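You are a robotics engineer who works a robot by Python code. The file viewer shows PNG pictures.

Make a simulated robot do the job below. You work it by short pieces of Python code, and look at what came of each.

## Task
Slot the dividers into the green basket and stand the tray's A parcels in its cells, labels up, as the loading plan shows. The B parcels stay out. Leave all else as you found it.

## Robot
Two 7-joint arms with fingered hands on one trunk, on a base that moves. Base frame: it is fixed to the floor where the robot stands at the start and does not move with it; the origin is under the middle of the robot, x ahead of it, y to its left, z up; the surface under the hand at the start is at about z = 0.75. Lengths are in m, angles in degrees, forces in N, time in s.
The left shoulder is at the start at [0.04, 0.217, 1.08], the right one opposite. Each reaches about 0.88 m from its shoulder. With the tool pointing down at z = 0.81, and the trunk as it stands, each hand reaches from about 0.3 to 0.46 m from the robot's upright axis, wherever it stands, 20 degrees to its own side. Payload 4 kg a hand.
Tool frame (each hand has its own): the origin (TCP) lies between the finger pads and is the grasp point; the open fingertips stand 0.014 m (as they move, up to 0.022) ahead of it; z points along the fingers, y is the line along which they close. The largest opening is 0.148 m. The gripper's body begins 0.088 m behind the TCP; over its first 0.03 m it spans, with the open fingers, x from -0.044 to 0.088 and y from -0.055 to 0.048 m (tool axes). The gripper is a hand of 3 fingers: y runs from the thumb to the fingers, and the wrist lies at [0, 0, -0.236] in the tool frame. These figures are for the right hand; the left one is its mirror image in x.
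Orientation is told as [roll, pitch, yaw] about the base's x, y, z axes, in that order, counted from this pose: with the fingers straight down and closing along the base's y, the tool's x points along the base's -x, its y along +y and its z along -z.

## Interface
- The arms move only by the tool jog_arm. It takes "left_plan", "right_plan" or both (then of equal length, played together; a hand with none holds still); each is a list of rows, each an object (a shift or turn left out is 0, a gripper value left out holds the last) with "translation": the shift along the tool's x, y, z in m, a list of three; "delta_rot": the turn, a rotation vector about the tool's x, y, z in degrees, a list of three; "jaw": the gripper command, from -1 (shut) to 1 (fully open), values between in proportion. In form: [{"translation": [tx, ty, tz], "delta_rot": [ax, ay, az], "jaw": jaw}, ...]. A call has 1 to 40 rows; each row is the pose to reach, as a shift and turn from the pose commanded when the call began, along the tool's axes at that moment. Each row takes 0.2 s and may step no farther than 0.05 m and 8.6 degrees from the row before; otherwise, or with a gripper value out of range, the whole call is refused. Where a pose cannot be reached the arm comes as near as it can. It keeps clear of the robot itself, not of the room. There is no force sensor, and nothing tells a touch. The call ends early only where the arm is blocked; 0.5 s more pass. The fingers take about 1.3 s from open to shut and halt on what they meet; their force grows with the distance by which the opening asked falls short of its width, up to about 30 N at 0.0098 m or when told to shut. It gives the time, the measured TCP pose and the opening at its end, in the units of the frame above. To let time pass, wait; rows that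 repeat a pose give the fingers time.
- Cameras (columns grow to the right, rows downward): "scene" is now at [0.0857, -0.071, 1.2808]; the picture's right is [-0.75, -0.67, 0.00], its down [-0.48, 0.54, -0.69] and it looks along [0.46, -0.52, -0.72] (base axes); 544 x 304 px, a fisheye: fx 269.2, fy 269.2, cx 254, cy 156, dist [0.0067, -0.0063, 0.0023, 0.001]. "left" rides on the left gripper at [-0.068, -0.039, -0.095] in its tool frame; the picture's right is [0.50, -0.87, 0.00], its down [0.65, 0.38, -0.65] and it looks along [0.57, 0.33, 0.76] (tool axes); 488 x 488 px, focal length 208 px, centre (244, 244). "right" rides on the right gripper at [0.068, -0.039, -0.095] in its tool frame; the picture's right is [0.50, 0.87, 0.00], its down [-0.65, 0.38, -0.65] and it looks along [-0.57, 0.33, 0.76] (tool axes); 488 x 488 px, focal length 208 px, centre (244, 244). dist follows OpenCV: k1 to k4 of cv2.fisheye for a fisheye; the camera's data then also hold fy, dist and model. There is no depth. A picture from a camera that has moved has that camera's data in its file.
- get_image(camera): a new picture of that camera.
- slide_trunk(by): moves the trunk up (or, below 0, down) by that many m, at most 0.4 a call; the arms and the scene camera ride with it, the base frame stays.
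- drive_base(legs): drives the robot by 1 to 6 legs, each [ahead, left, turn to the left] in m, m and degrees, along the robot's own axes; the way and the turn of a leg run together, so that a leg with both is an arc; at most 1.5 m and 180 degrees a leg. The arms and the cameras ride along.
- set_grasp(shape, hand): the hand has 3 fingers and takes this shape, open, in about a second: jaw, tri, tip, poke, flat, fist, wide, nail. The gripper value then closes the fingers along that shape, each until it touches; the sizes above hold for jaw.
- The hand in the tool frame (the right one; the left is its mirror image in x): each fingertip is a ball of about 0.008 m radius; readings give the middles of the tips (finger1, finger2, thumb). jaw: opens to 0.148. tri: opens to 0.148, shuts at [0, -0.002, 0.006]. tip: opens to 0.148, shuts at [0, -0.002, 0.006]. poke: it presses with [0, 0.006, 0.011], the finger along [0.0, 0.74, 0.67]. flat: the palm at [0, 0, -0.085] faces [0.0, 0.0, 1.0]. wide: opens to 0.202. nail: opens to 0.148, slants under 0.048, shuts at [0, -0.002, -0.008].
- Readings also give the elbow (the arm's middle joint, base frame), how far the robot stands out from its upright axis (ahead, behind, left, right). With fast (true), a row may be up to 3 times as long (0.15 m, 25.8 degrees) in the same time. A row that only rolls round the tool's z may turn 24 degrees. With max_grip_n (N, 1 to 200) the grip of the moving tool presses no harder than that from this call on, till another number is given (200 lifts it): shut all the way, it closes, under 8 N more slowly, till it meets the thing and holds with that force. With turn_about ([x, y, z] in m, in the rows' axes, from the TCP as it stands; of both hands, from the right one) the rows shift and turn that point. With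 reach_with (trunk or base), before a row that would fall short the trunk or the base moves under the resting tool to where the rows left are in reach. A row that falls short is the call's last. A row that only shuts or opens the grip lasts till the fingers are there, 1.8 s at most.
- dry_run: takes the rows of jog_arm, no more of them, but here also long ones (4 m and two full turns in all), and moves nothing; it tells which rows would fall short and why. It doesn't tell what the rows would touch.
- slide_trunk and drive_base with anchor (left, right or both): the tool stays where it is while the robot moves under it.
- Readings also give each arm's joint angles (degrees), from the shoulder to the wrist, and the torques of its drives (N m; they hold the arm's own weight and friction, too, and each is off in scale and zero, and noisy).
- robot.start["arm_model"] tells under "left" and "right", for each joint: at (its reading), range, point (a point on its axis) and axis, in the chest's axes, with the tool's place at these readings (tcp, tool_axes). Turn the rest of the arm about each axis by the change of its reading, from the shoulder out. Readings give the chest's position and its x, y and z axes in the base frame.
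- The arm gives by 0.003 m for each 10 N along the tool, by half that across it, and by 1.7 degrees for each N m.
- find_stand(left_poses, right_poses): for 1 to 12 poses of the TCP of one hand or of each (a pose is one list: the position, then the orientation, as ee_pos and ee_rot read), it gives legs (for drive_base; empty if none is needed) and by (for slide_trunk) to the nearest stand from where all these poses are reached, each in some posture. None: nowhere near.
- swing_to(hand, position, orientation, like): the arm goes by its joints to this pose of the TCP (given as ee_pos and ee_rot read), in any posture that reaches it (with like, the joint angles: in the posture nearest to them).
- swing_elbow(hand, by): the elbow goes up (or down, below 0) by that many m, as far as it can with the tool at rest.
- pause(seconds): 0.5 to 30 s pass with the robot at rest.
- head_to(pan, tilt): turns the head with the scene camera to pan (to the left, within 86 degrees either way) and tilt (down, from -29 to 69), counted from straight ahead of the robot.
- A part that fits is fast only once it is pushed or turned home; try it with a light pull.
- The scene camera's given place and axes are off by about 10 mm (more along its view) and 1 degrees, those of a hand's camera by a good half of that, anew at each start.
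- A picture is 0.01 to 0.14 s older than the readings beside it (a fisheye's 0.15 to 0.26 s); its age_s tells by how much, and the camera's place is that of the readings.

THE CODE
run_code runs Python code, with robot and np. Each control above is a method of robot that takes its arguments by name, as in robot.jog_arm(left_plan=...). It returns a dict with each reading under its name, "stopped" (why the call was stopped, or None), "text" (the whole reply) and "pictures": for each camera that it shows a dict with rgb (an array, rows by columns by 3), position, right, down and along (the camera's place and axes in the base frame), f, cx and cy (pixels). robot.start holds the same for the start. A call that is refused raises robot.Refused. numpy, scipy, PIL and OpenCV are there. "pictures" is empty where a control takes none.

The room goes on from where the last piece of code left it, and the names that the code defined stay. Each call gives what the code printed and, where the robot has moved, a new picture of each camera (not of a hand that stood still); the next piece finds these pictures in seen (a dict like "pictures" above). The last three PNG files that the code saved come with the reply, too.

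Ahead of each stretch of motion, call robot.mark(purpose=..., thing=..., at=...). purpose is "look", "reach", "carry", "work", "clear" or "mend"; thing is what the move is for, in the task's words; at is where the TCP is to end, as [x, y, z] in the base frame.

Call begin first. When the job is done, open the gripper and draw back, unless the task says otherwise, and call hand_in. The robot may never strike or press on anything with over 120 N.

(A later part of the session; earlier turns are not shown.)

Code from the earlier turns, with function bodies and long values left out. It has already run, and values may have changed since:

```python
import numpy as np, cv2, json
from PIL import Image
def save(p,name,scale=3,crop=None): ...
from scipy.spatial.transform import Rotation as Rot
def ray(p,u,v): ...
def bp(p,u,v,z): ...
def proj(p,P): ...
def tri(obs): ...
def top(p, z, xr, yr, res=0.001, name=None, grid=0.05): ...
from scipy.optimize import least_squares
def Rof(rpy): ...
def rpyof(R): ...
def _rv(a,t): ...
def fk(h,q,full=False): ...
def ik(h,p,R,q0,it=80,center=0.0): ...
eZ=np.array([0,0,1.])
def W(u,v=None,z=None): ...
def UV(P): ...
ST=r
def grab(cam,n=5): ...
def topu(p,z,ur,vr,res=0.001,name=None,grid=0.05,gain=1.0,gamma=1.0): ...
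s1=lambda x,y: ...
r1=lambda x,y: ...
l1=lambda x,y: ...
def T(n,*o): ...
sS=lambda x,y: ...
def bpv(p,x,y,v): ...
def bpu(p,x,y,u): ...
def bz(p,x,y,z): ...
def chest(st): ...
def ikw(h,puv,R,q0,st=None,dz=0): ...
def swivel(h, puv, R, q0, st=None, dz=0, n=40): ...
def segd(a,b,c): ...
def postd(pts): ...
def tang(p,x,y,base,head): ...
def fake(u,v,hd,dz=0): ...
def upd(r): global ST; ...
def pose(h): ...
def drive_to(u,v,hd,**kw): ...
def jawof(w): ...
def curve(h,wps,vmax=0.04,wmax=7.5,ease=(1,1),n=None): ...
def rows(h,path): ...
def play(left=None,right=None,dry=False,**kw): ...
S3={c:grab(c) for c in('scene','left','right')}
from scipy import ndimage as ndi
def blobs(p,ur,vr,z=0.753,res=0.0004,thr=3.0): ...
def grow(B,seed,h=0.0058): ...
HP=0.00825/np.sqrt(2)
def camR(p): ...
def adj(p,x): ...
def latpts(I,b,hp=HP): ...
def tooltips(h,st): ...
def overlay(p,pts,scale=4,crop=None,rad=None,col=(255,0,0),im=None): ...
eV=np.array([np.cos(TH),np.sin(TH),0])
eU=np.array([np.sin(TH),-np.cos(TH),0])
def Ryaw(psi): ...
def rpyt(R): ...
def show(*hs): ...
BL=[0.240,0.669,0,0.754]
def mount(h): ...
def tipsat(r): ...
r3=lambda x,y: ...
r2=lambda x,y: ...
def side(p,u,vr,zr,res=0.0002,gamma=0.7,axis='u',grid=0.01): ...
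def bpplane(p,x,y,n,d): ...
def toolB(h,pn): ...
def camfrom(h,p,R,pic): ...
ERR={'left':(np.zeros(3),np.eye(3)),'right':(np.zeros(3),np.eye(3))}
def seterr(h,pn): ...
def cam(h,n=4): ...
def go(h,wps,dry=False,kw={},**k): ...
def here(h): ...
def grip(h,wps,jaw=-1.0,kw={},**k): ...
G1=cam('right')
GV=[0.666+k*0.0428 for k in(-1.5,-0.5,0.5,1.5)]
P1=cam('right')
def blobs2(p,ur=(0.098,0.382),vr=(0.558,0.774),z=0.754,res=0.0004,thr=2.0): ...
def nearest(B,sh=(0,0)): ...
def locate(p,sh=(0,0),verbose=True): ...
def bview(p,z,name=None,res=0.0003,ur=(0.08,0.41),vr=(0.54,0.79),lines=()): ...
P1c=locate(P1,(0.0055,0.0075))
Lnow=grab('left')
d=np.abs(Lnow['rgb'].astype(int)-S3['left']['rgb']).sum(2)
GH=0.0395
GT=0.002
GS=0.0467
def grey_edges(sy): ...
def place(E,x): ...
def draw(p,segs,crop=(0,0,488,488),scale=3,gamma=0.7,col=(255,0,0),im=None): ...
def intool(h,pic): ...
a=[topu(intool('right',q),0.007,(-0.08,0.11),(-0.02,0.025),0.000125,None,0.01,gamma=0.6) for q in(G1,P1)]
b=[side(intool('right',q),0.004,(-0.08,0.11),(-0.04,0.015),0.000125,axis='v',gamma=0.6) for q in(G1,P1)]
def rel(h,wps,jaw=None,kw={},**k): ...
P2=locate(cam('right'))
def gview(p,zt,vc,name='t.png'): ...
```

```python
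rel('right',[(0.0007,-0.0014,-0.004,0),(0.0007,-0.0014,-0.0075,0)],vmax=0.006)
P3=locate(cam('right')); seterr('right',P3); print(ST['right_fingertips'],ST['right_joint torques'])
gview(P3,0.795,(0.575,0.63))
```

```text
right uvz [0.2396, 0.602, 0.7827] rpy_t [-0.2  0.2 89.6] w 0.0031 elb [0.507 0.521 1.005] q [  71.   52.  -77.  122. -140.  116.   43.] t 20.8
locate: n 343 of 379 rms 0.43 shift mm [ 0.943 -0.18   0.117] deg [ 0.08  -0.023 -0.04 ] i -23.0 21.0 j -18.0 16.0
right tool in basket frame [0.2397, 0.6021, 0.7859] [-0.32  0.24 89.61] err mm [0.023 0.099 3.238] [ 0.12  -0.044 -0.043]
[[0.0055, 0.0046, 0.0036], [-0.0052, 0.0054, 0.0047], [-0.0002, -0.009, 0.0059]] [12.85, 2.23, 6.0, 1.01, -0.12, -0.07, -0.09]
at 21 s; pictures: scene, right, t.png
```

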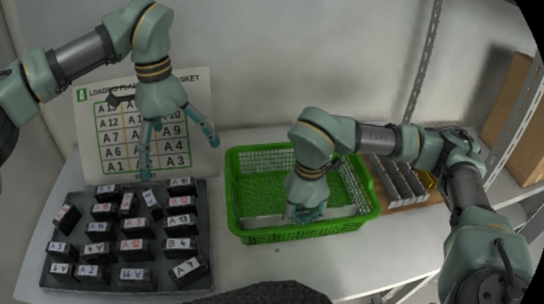

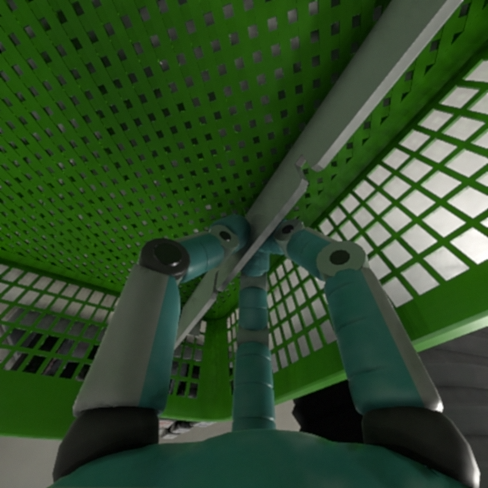

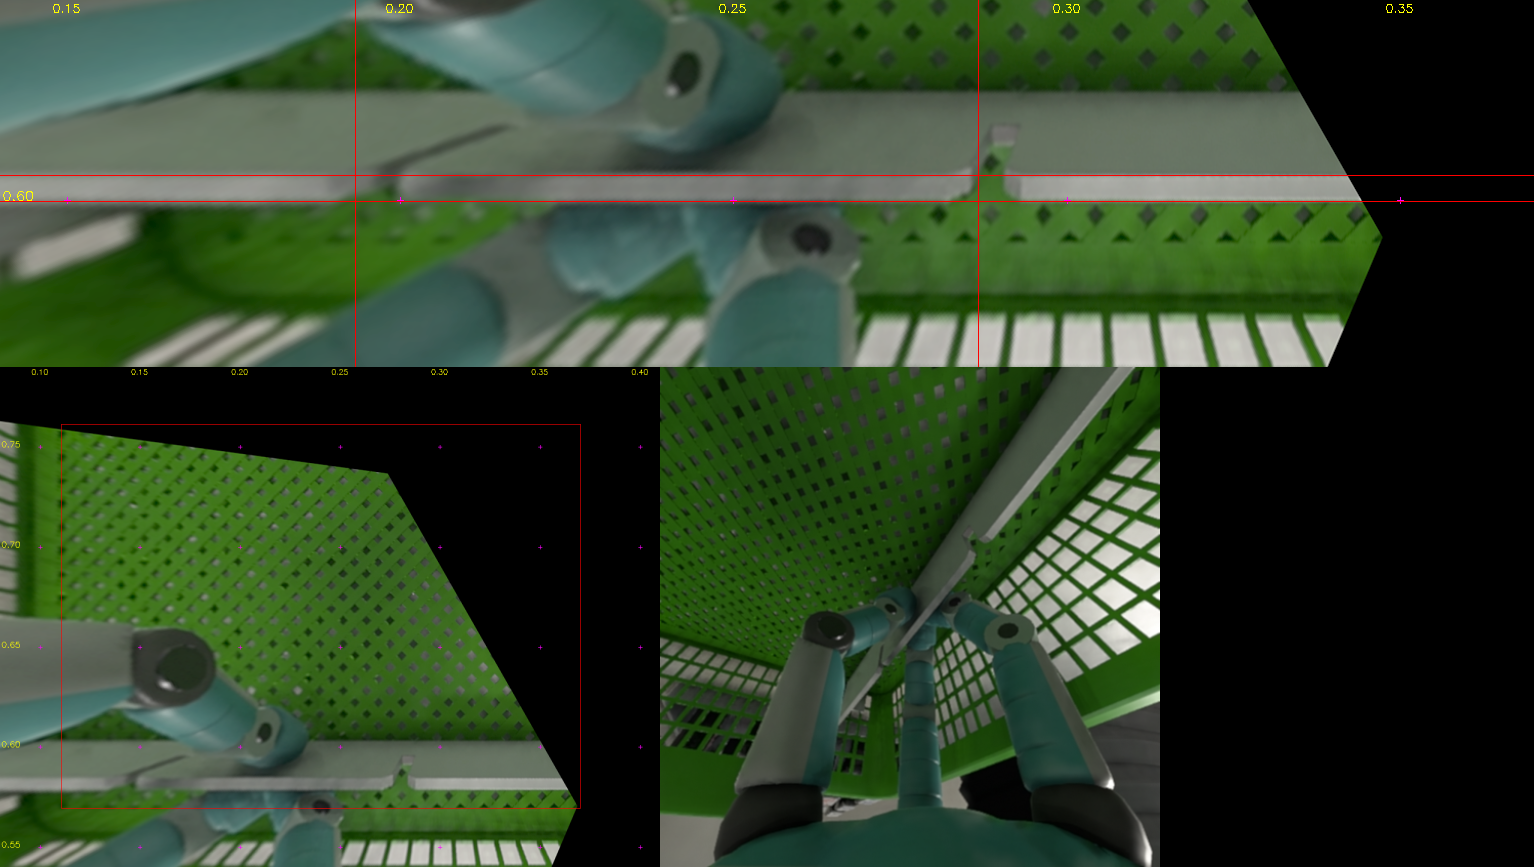

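```python
EB=(np.array([0.0,0.0005,0.003]),np.eye(3)); ER=(np.array([-0.0045,-0.006,0.0033]),np.eye(3))
def release(h,w,**kw):
    p0,R=pose(h); return play(**{h:[(UV(p0),R,jawof(w))]},**kw)
def goE(h,wps,jaw=None,dry=False,kw={},**k):
    """wps: (uvz, yaw, jaw, err); each waypoint has its own pose error"""
    w2=[]
    for p,R,j,e in wps:
        if R is not None: R=e[1].T@(Ryaw(R) if np.isscalar(R) else R)
        w2.append((np.array(p)-e[0],R,j))
    pa=curve(h,w2,**k)
    if jaw is not None: pa.append((pa[-1][0],pa[-1][1],jaw))
    r=play(**{h:pa},dry=dry,**kw)
    if not dry: ERR[h]=wps[-1][3]
    return r
robot.mark(purpose='clear',thing='grey divider',at=W(0.24,GV[0],0.84).tolist())
release('right',0.036)
Pq=locate(cam('right')); gview(Pq,0.795,(0.575,0.63),'t0.png')
h0=here('right')
robot.mark(purpose='reach',thing='grey divider',at=W(0.494,0.740,0.7915).tolist())
wp=[([h0[0],h0[1],0.83],90,None,EB),([0.27,0.62,0.885],78,None,EB),([0.39,0.69,0.895],35,None,ER),([0.485,0.737,0.865],3,None,ER),([0.494,0.740,0.825],0,None,ER),([0.494,0.740,0.7915],0,None,ER)]
r=goE('right',wp,vmax=0.04,ease=(1,2))
G2=cam('right'); topu(G2,0.7985,(0.44,0.60),(0.62,0.84),0.0003,'t.png',0.01,gamma=0.8); print(here('right'))
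```

```text
right uvz [0.2395, 0.6019, 0.7829] rpy_t [-0.3  0.2 89.6] w 0.035 elb [0.51  0.522 1.006] q [  71.   52.  -77.  122. -140.  116.   43.] t 22.2
locate: n 326 of 365 rms 0.41 shift mm [ 0.085  0.269 -0.137] deg [-0.126  0.071  0.008] i -23.0 21.0 j -18.0 16.0
right uvz [0.4998, 0.7465, 0.7882] rpy_t [0.  0.1 0.1] w 0.035 elb [0.565 0.471 1.02 ] q [  66.   64.  -62.   75. -139.  114.   73.] t 26.1
[0.495 0.74  0.791]
at 26 s; pictures: scene, right, t0.png, t.png
```

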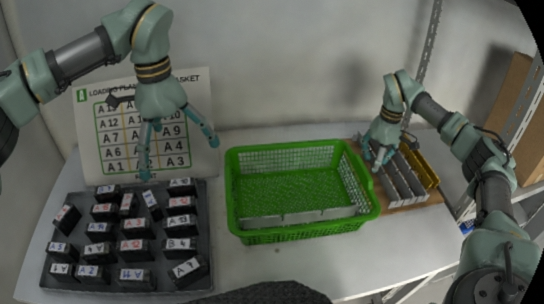

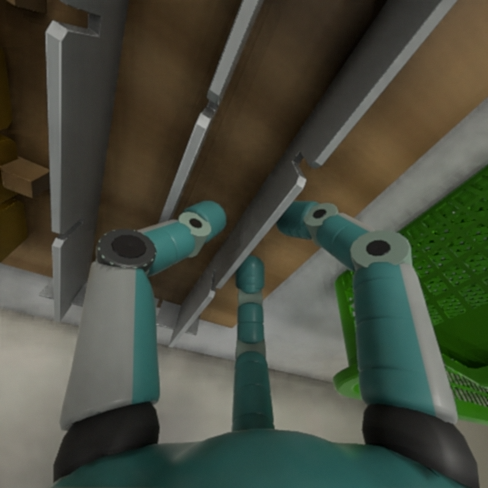

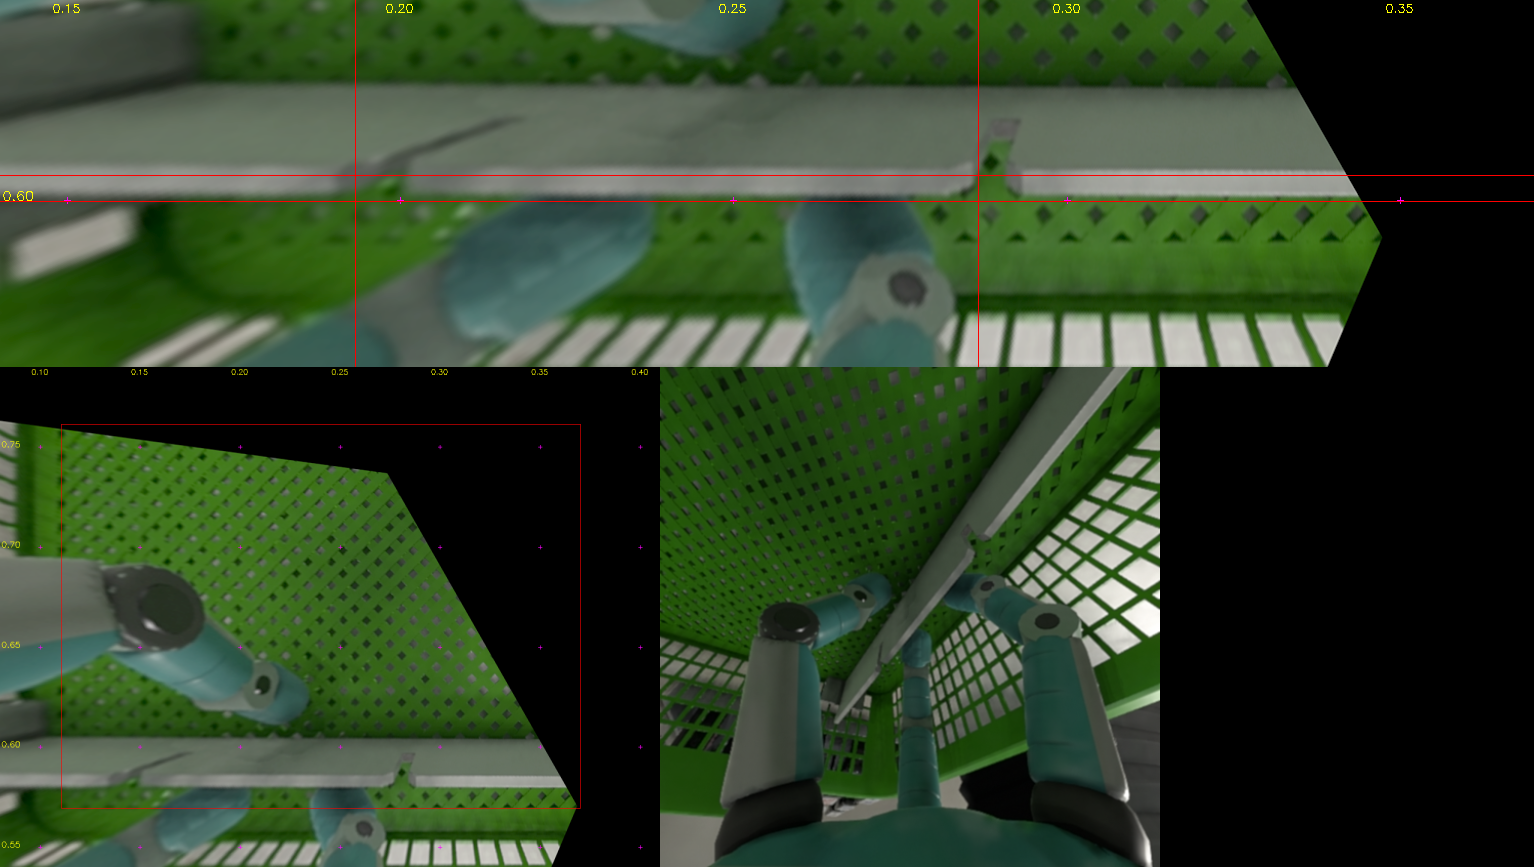

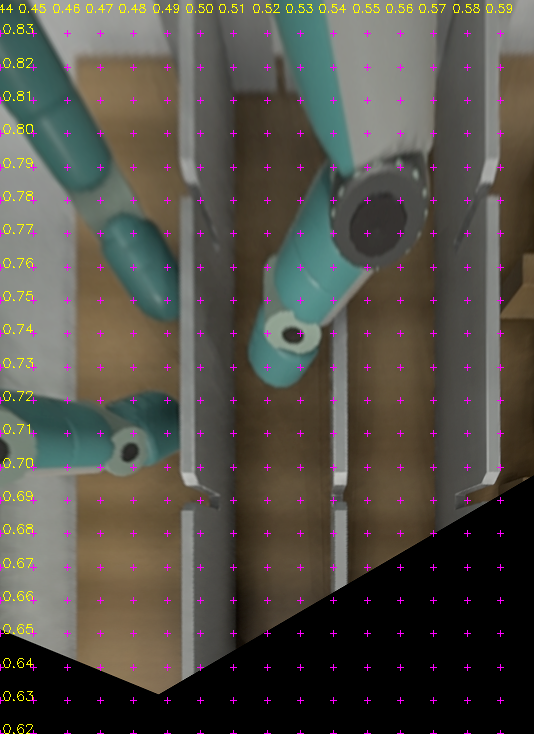

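```python
def close(h,**kw):
    p0,R=pose(h); return play(**{h:[(UV(p0),R,-1.0)]},**kw)
def carry_grey(k,zend=0.832):
    h0=here('right'); v=GV[k]+0.003
    robot.mark(purpose='carry',thing='grey divider',at=W(0.240,GV[k],0.787).tolist())
    wp=[([h0[0]-0.001,h0[1],0.83],0,None,ER),([h0[0]-0.012,h0[1]-0.002,0.89],4,None,ER),([(h0[0]+0.24)/2-0.005,(0.74+v)/2,0.912],48,None,ER),([0.243,v,0.893],88.5,None,EB),([0.2395,v,0.862],89.7,None,EB),([0.2395,v,zend],89.7,None,EB)]
    goE('right',wp,vmax=0.035,ease=(1,2))
    P=locate(cam('right')); seterr('right',P); gview(P,here('right')[2]+0.008,(GV[k]-0.03,GV[k]+0.03)); return P
close('right'); print(ST['right_fingertips'])
P1=carry_grey(1)
```

```text
right uvz [0.4999, 0.7464, 0.7885] rpy_t [0.  0.  0.2] w 0.0022 elb [0.567 0.47  1.021] q [  66.   64.  -62.   75. -139.  114.   73.] t 27.7
[[0.0063, 0.0061, 0.0044], [-0.005, 0.005, 0.0047], [0.0001, -0.009, 0.0062]]
right uvz [0.2372, 0.6477, 0.8285] rpy_t [ 0.3  0.  89.6] w 0.0023 elb [0.496 0.538 1.034] q [  78.   50.  -76.  112. -136.  120.   33.] t 31.8
locate: n 332 of 346 rms 0.26 shift mm [ 0.63   0.352 -0.187] deg [-0.072  0.021  0.08 ] i -22.0 20.0 j -5.0 16.0
right tool in basket frame [0.2378, 0.6483, 0.8314] [ 0.37 -0.02 89.63] err mm [0.655 0.647 2.889] [-0.072  0.021  0.08 ]
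at 32 s; pictures: scene, right, t.png
```

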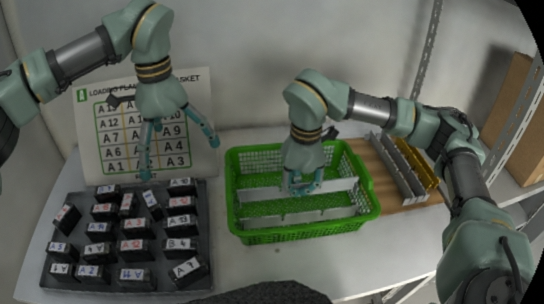

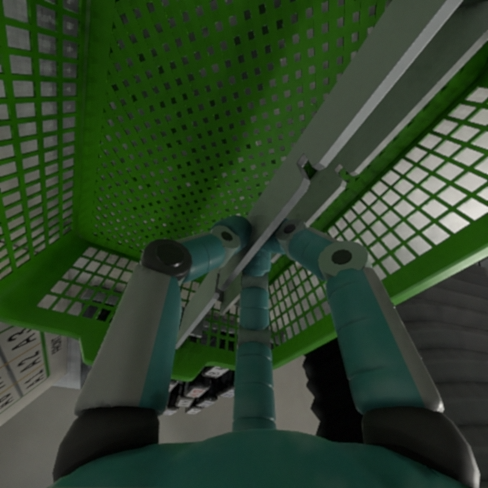

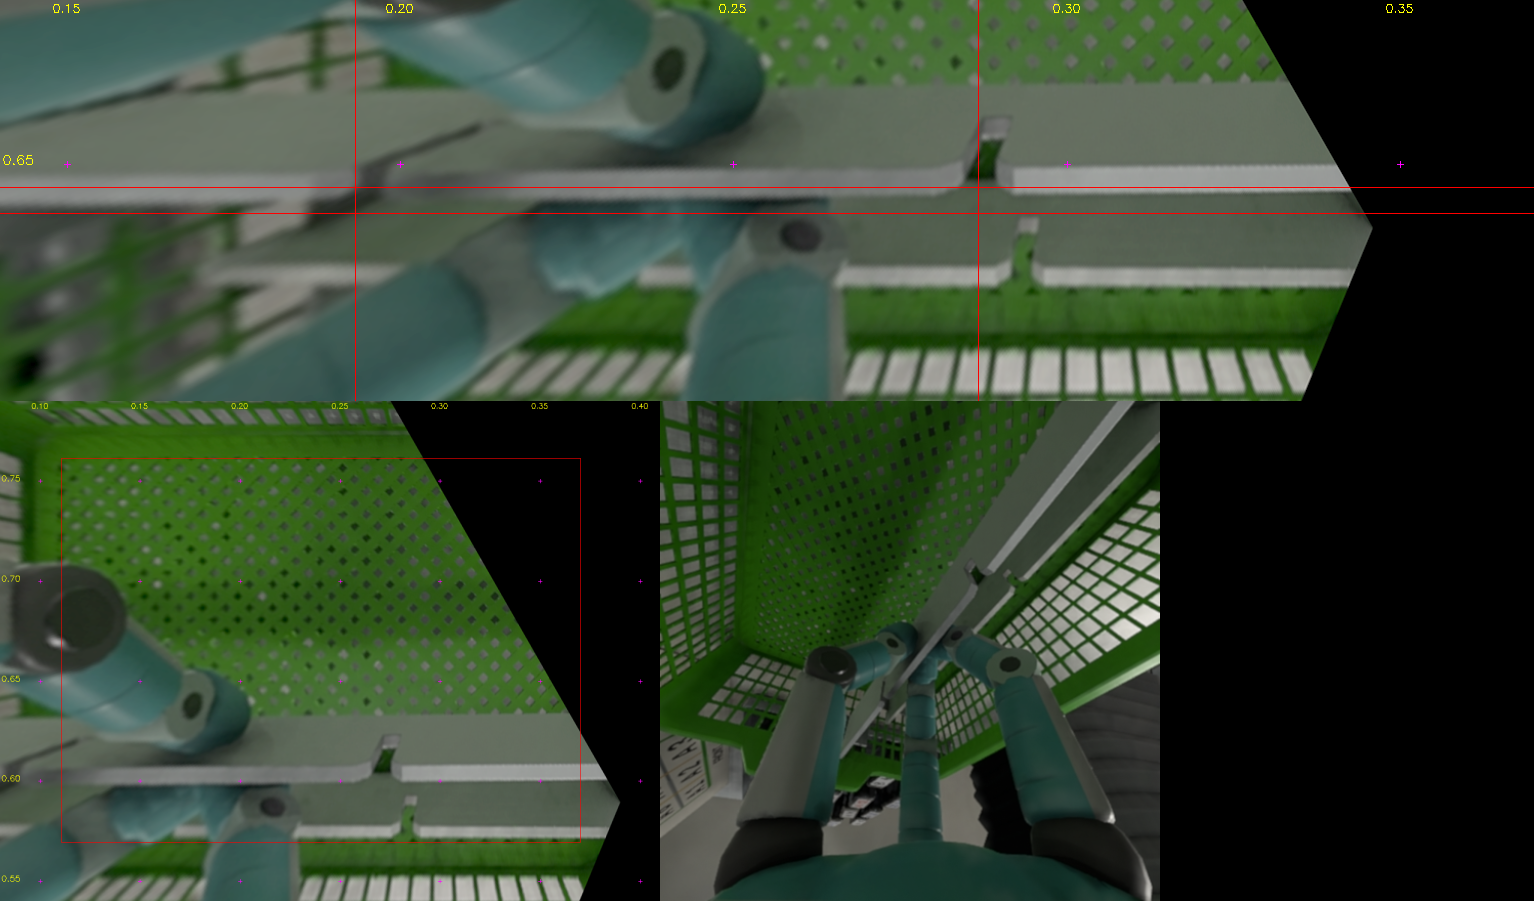

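```python
rel('right',[(0.0009,0.0002,-0.015,-0.6),(0.0009,0.0,-0.033,-0.6),(0.0009,-0.0018,-0.0445,-0.6)],vmax=0.012)
P3=locate(cam('right')); seterr('right',P3); print(ST['right_fingertips'])
gview(P3,0.795,(0.59,0.67))
```

```text
right uvz [0.2394, 0.6464, 0.7849] rpy_t [ 0.2 -0.1 89. ] w 0.0023 elb [0.496 0.531 1.007] q [  72.   50.  -76.  112. -139.  116.   35.] t 33.1
locate: n 282 of 303 rms 0.33 shift mm [-1.236 -0.706  0.091] deg [-0.022 -0.053  0.094] i -22.0 22.0 j -11.0 16.0
right tool in basket frame [0.2389, 0.6461, 0.7878] [ 0.29 -0.07 89.12] err mm [-0.429 -0.201  2.935] [-0.094 -0.032  0.174]
[[0.0063, 0.0061, 0.0044], [-0.0045, 0.0063, 0.005], [0.0001, -0.0078, 0.006]]
at 33 s; pictures: scene, right, t.png
```

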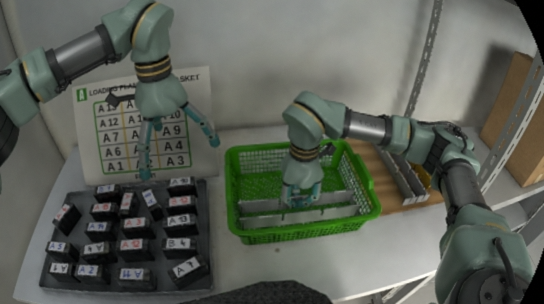

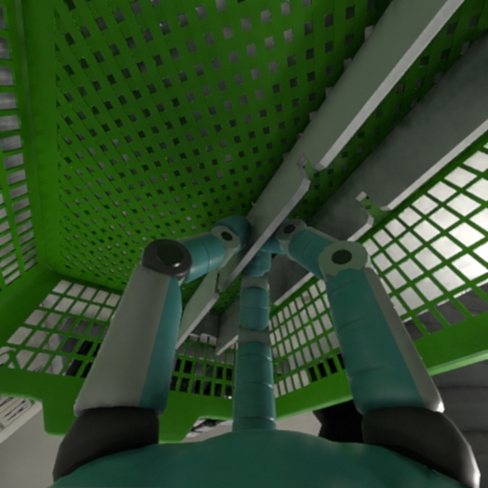

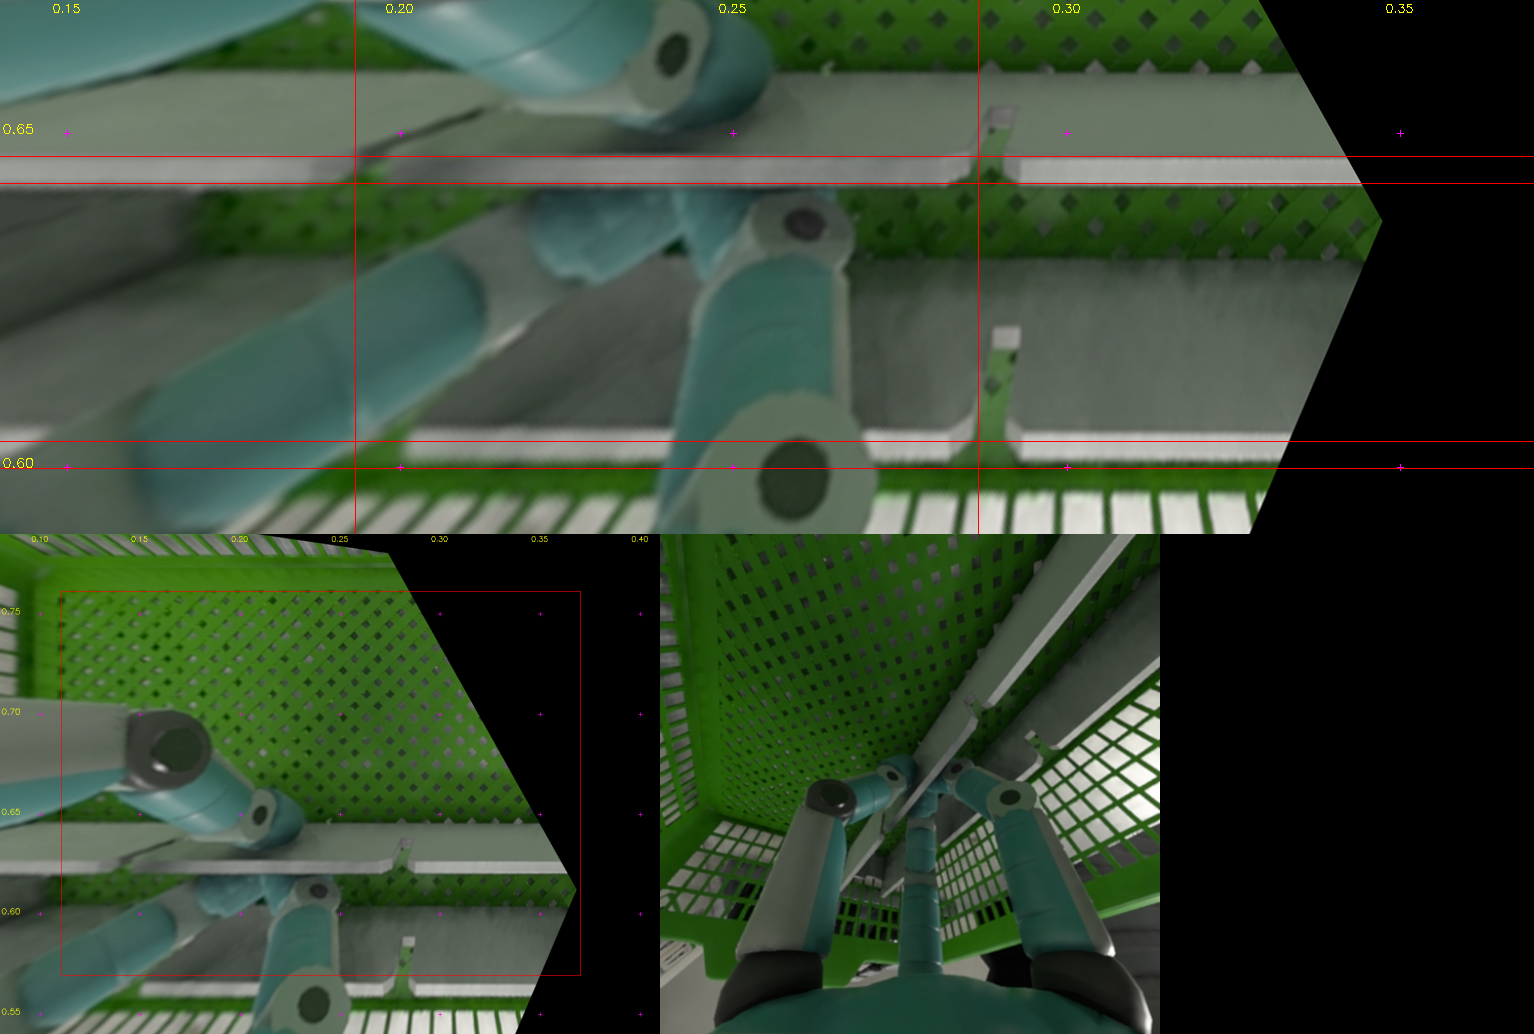

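```python
def next_div(u,k,w=0.036,thing='grey divider',z=0.7915,v=0.740):
    robot.mark(purpose='clear',thing='grey divider',at=W(0.24,GV[k],0.84).tolist())
    release('right',w)
    Pq=locate(cam('right')); gview(Pq,0.795,(GV[max(k-1,0)]-0.012,GV[k]+0.025),'t0.png')
    h0=here('right')
    robot.mark(purpose='reach',thing=thing,at=W(u,v,z).tolist())
    wp=[([h0[0],h0[1],0.83],90,None,EB),([0.275,h0[1]+0.12*(v-h0[1]),0.885],78,None,EB),([(u+0.28)/2,(v+h0[1])/2+0.01,0.895],35,None,ER),([u-0.009,v-0.003,0.865],3,None,ER),([u,v,0.825],0,None,ER),([u,v,z],0,None,ER)]
    goE('right',wp,vmax=0.04,ease=(1,2))
    G=cam('right'); topu(G,0.7985,(u-0.05,u+0.11),(0.62,0.84),0.0003,'t.png',0.01,gamma=0.8); print(here('right')); return G
ER=(np.array([-0.0052,-0.0055,0.0033]),np.eye(3))
G3=next_div(0.5398,1)
```

```text
right uvz [0.2395, 0.6465, 0.7853] rpy_t [ 0.2 -0.1 89. ] w 0.0372 elb [0.496 0.531 1.007] q [  72.   50.  -76.  112. -139.  116.   35.] t 34.3
locate: n 263 of 285 rms 0.33 shift mm [ 0.105  0.115 -0.005] deg [-0.025  0.015 -0.008] i -22.0 22.0 j -10.0 16.0
right uvz [0.5459, 0.744, 0.7887] rpy_t [-0.3 -0.2 -0.3] w 0.0375 elb [0.572 0.463 1.025] q [  68.   66.  -65.   69. -136.  111.   67.] t 38.2
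[0.541 0.739 0.792]
at 38 s; pictures: scene, right, t0.png, t.png
```

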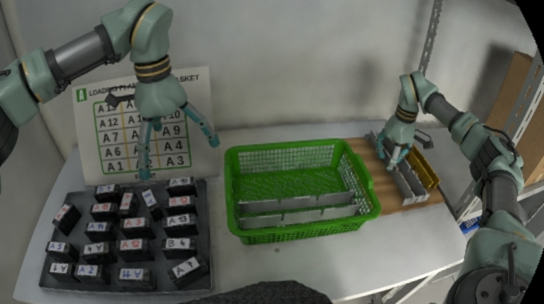

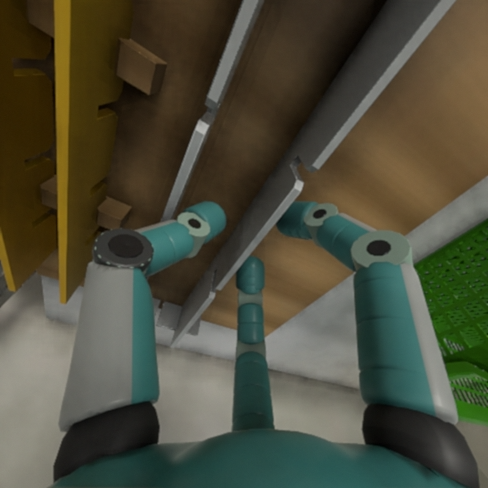

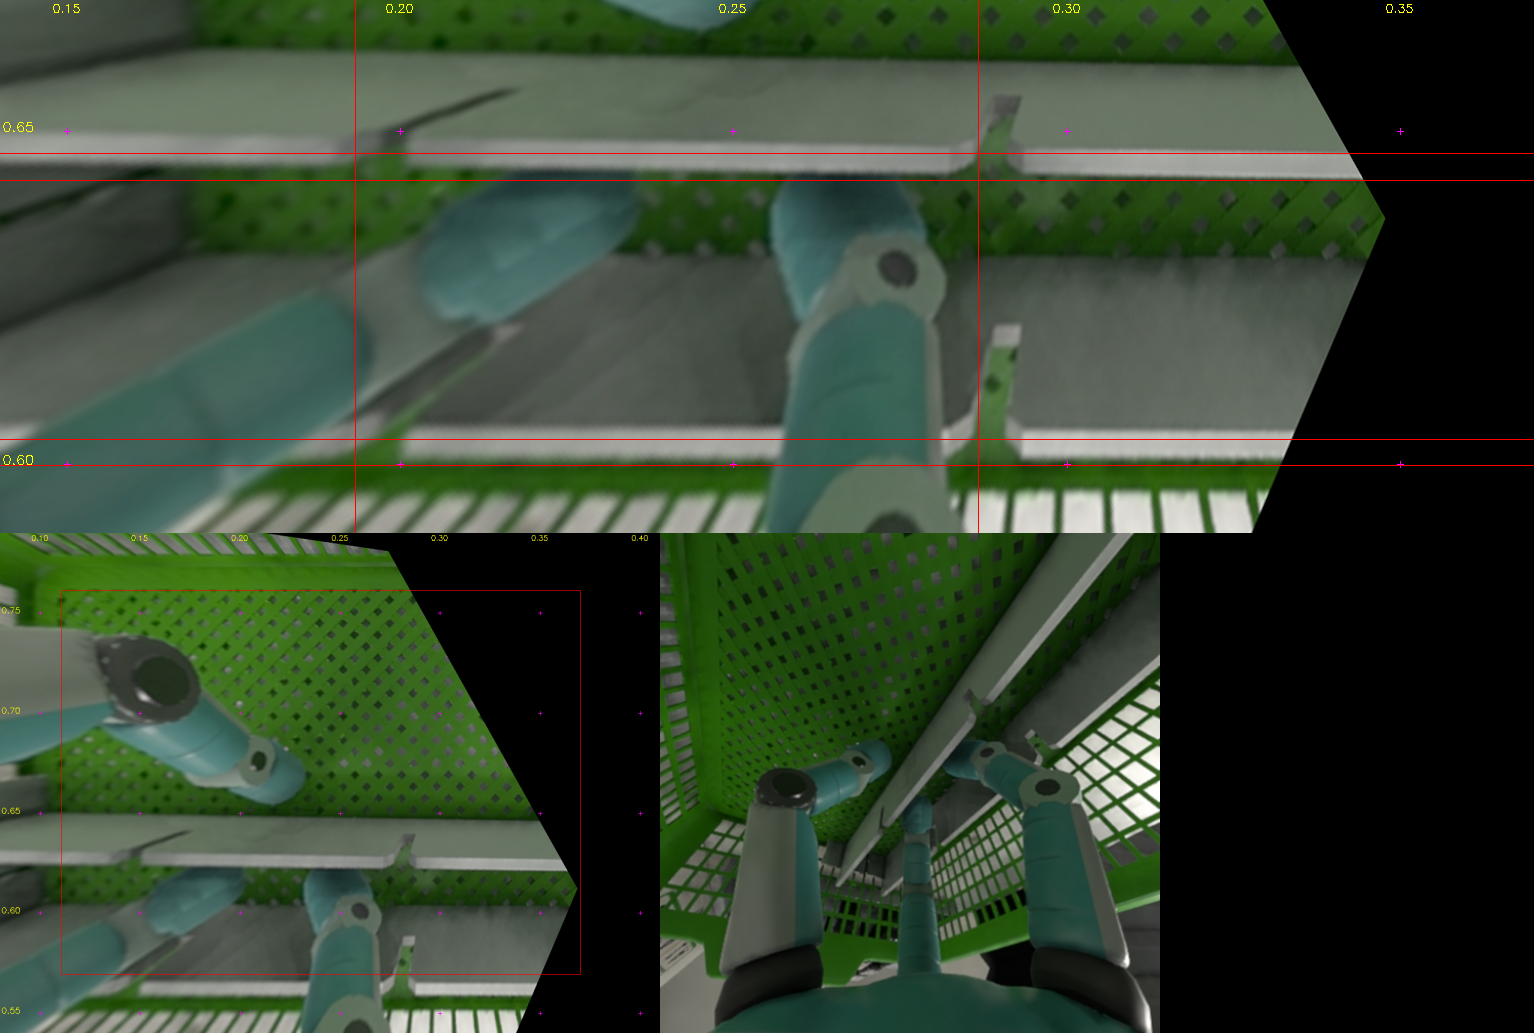

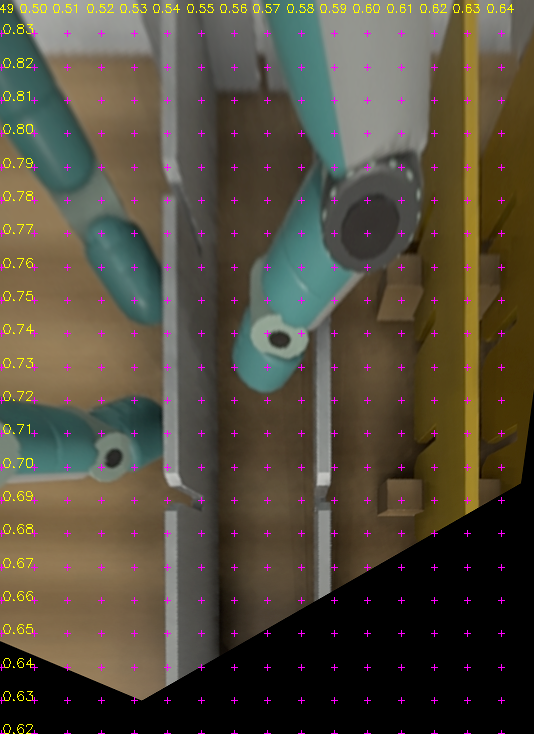

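```python
def carry_grey(k,zend=0.832,dv=0.005):
    h0=here('right'); v=GV[k]+dv
    robot.mark(purpose='carry',thing='grey divider',at=W(0.240,GV[k],0.787).tolist())
    wp=[([h0[0]-0.001,h0[1],0.83],0,None,ER),([h0[0]-0.016,h0[1]-0.002,0.89],4,None,ER),([(h0[0]+0.24)/2-0.005,(0.74+v)/2,0.912],48,None,ER),([0.243,v,0.893],88.5,None,EB),([0.240,v,0.862],89.5,None,EB),([0.240,v,zend],89.5,None,EB)]
    goE('right',wp,vmax=0.035,ease=(1,2))
    P=locate(cam('right')); seterr('right',P); gview(P,here('right')[2]+0.008,(GV[k]-0.03,GV[k]+0.03)); return P
close('right'); print(ST['right_fingertips'])
P1=carry_grey(2)
```

```text
right uvz [0.5458, 0.744, 0.7889] rpy_t [-0.5 -0.1 -0.3] w 0.0056 elb [0.572 0.463 1.025] q [  68.   66.  -65.   69. -136.  111.   67.] t 40.2
[[0.0085, 0.0054, 0.0037], [-0.0058, 0.004, 0.0064], [0.0003, -0.0122, 0.0061]]
right uvz [0.239, 0.6911, 0.8322] rpy_t [ 0.  -0.2 89.6] w 0.0067 elb [0.482 0.549 1.041] q [  81.   47.  -77.  102. -136.  119.   26.] t 44.3
locate: n 205 of 222 rms 0.25 shift mm [-0.203  0.608 -1.435] deg [-0.355  0.243  0.131] i -19.0 20.0 j -11.0 16.0
right tool in basket frame [0.2385, 0.6915, 0.8343] [ 0.36 -0.44 89.68] err mm [-0.494  0.394  2.1  ] [-0.355  0.243  0.131]
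at 44 s; pictures: scene, right, t.png
```

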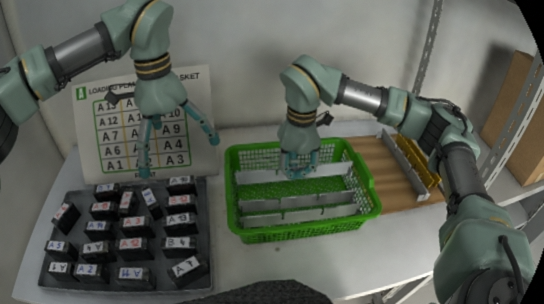

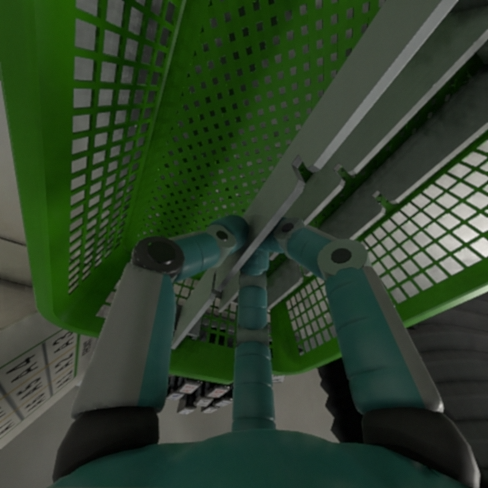

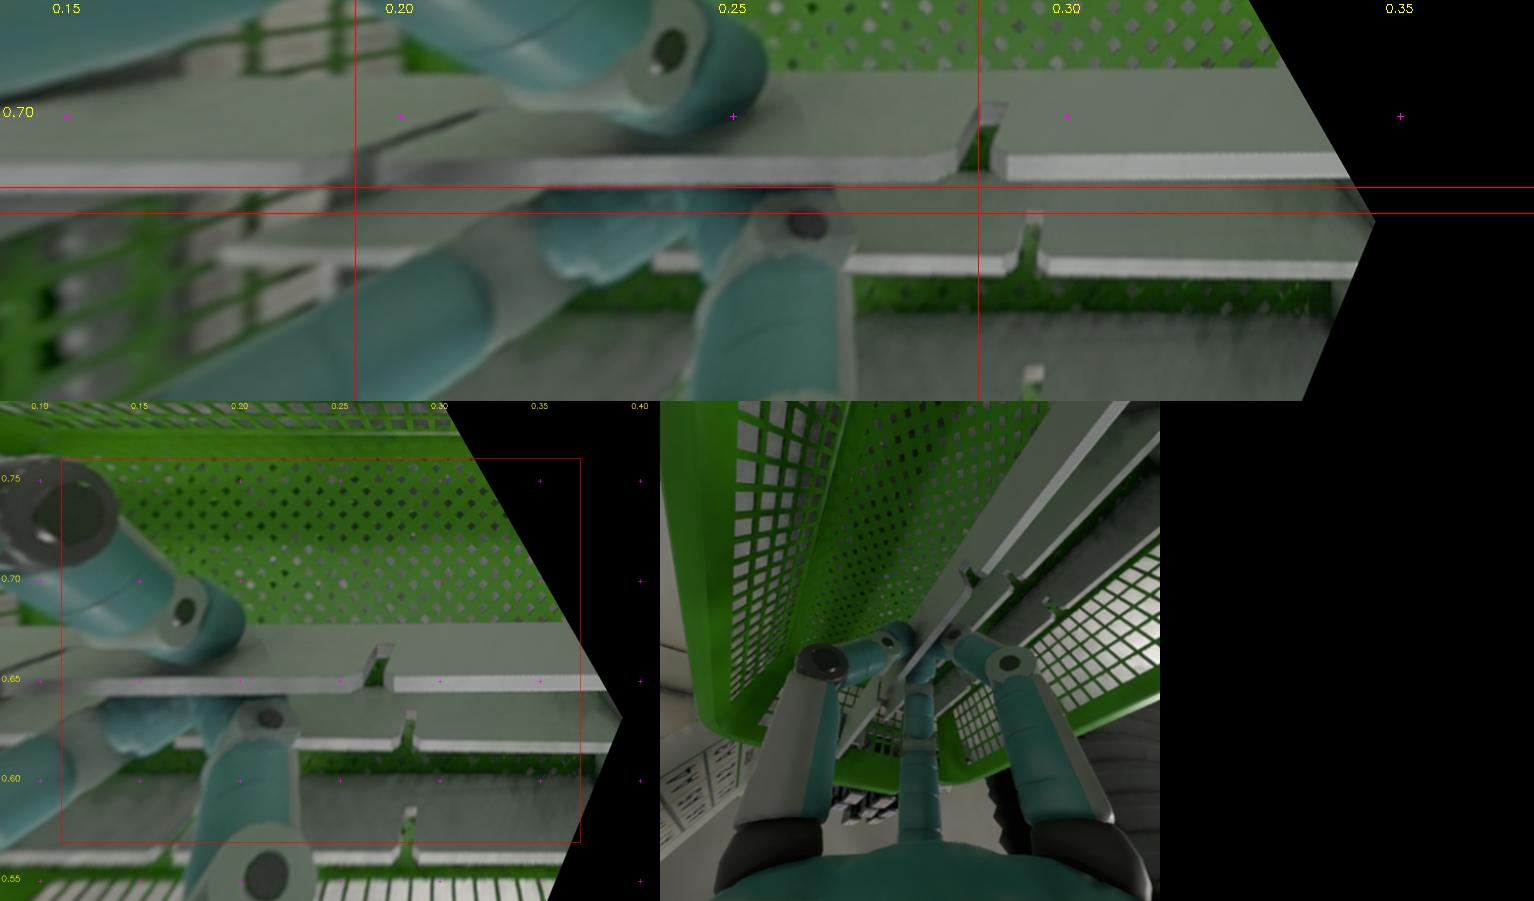

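```python
rel('right',[(0.0022,0.0008,-0.016,-0.6),(0.0022,0.0006,-0.036,-0.6),(0.0022,-0.0042,-0.045,-0.6),(0.0022,-0.0046,-0.049,-0.6)],vmax=0.01)
P3=locate(cam('right')); seterr('right',P3); print(ST['right_fingertips'])
gview(P3,0.795,(0.62,0.71))
```

```text
right uvz [0.2412, 0.6865, 0.781] rpy_t [ 0.2 -0.4 89.2] w 0.0067 elb [0.483 0.541 1.01 ] q [  74.   47.  -77.  102. -138.  114.   29.] t 45.9
locate: n 163 of 178 rms 0.38 shift mm [-0.71  -0.726  2.358] deg [ 0.354 -0.209 -0.073] i -21.0 22.0 j -3.0 16.0
right tool in basket frame [0.2403, 0.6868, 0.785] [ 0.2  -0.43 89.21] err mm [-0.927  0.312  3.961] [-0.001  0.034  0.058]
[[0.0065, 0.004, 0.0032], [-0.0036, 0.0031, 0.0053], [-0.0006, -0.0098, 0.0048]]
at 46 s; pictures: scene, right, t.png
```

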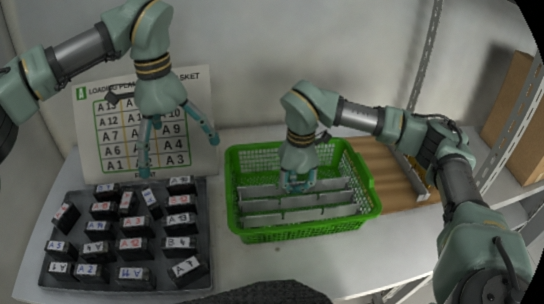

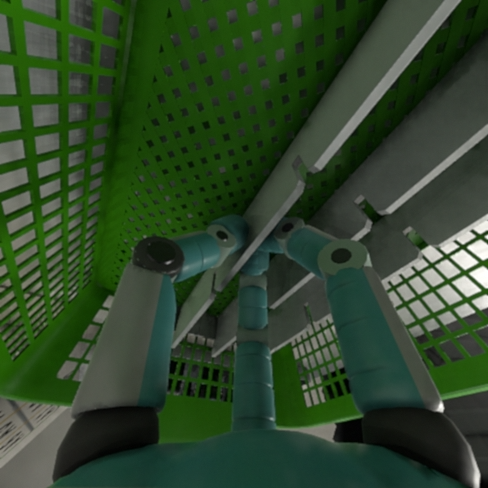

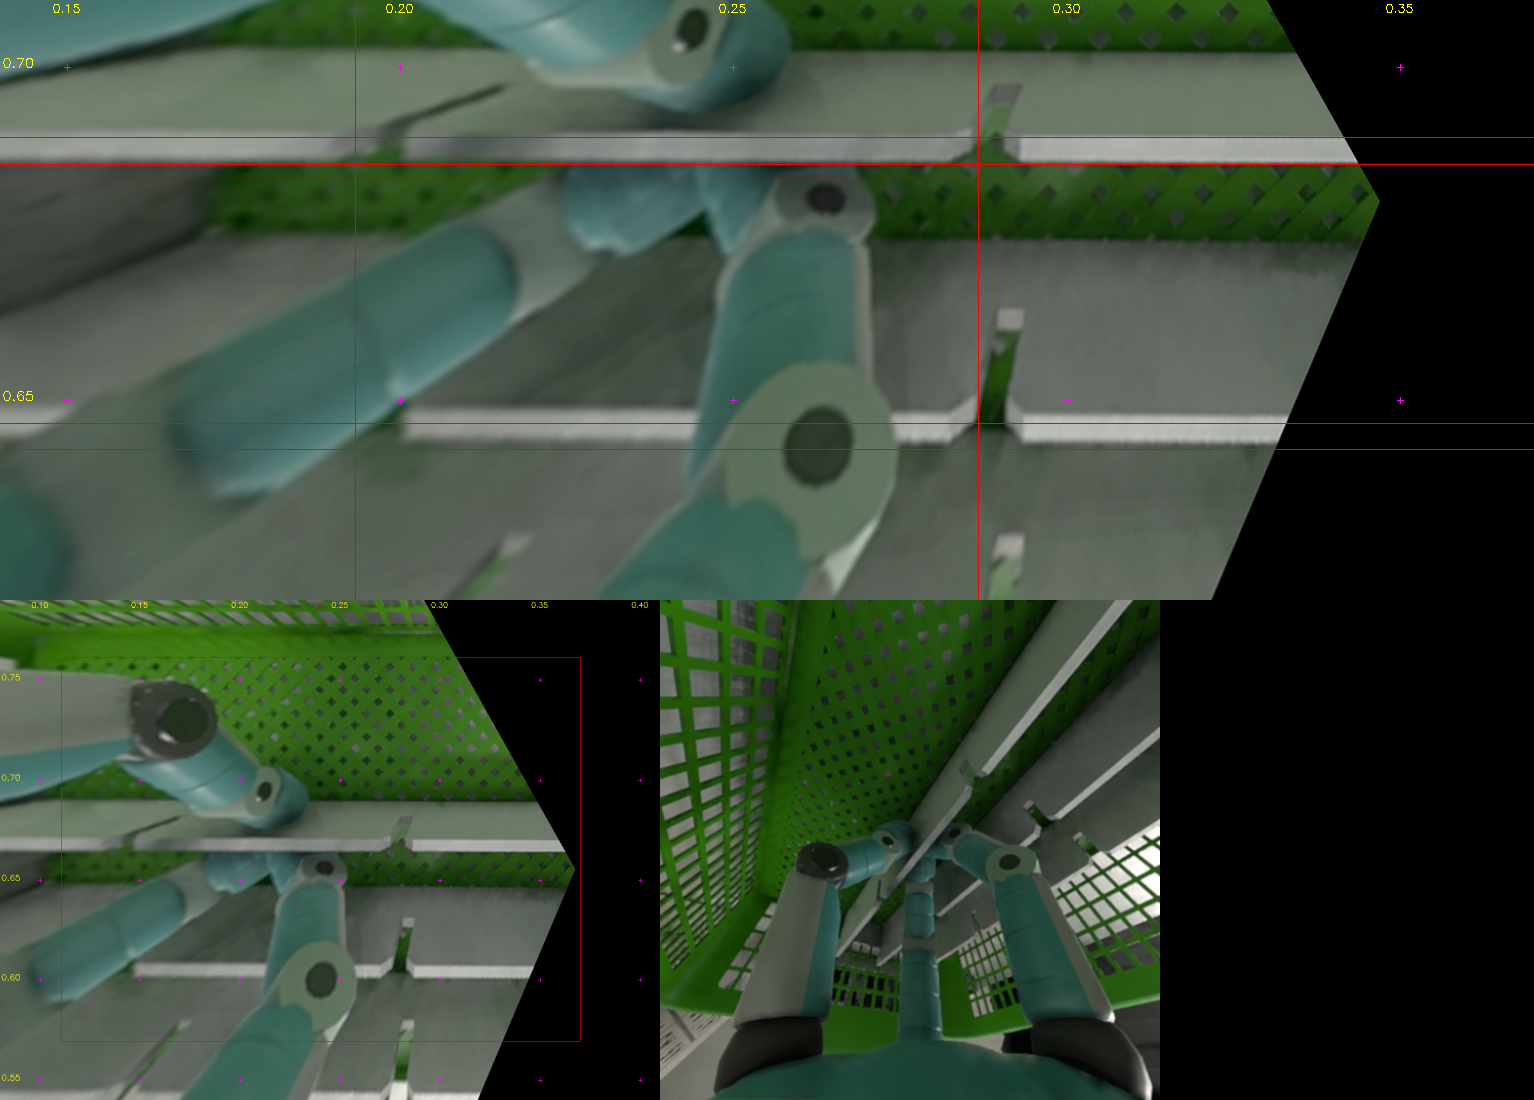

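```python
ER=(np.array([-0.0052,-0.0045,0.0033]),np.eye(3))
G4=next_div(0.5852,2)
```

```text
right uvz [0.2411, 0.6866, 0.7805] rpy_t [ 0.2 -0.4 89.2] w 0.0345 elb [0.483 0.541 1.01 ] q [  74.   47.  -77.  102. -138.  114.   29.] t 47.2
locate: n 153 of 166 rms 0.39 shift mm [-0.058  0.135  0.055] deg [-0.037 -0.005  0.02 ] i -22.0 22.0 j -3.0 16.0
right uvz [0.5929, 0.7449, 0.7911] rpy_t [0.1 0.  0. ] w 0.0344 elb [0.582 0.458 1.031] q [  71.   67.  -68.   60. -134.  109.   59.] t 51.1
[0.588 0.74  0.794]
at 51 s; pictures: scene, right, t0.png, t.png
```

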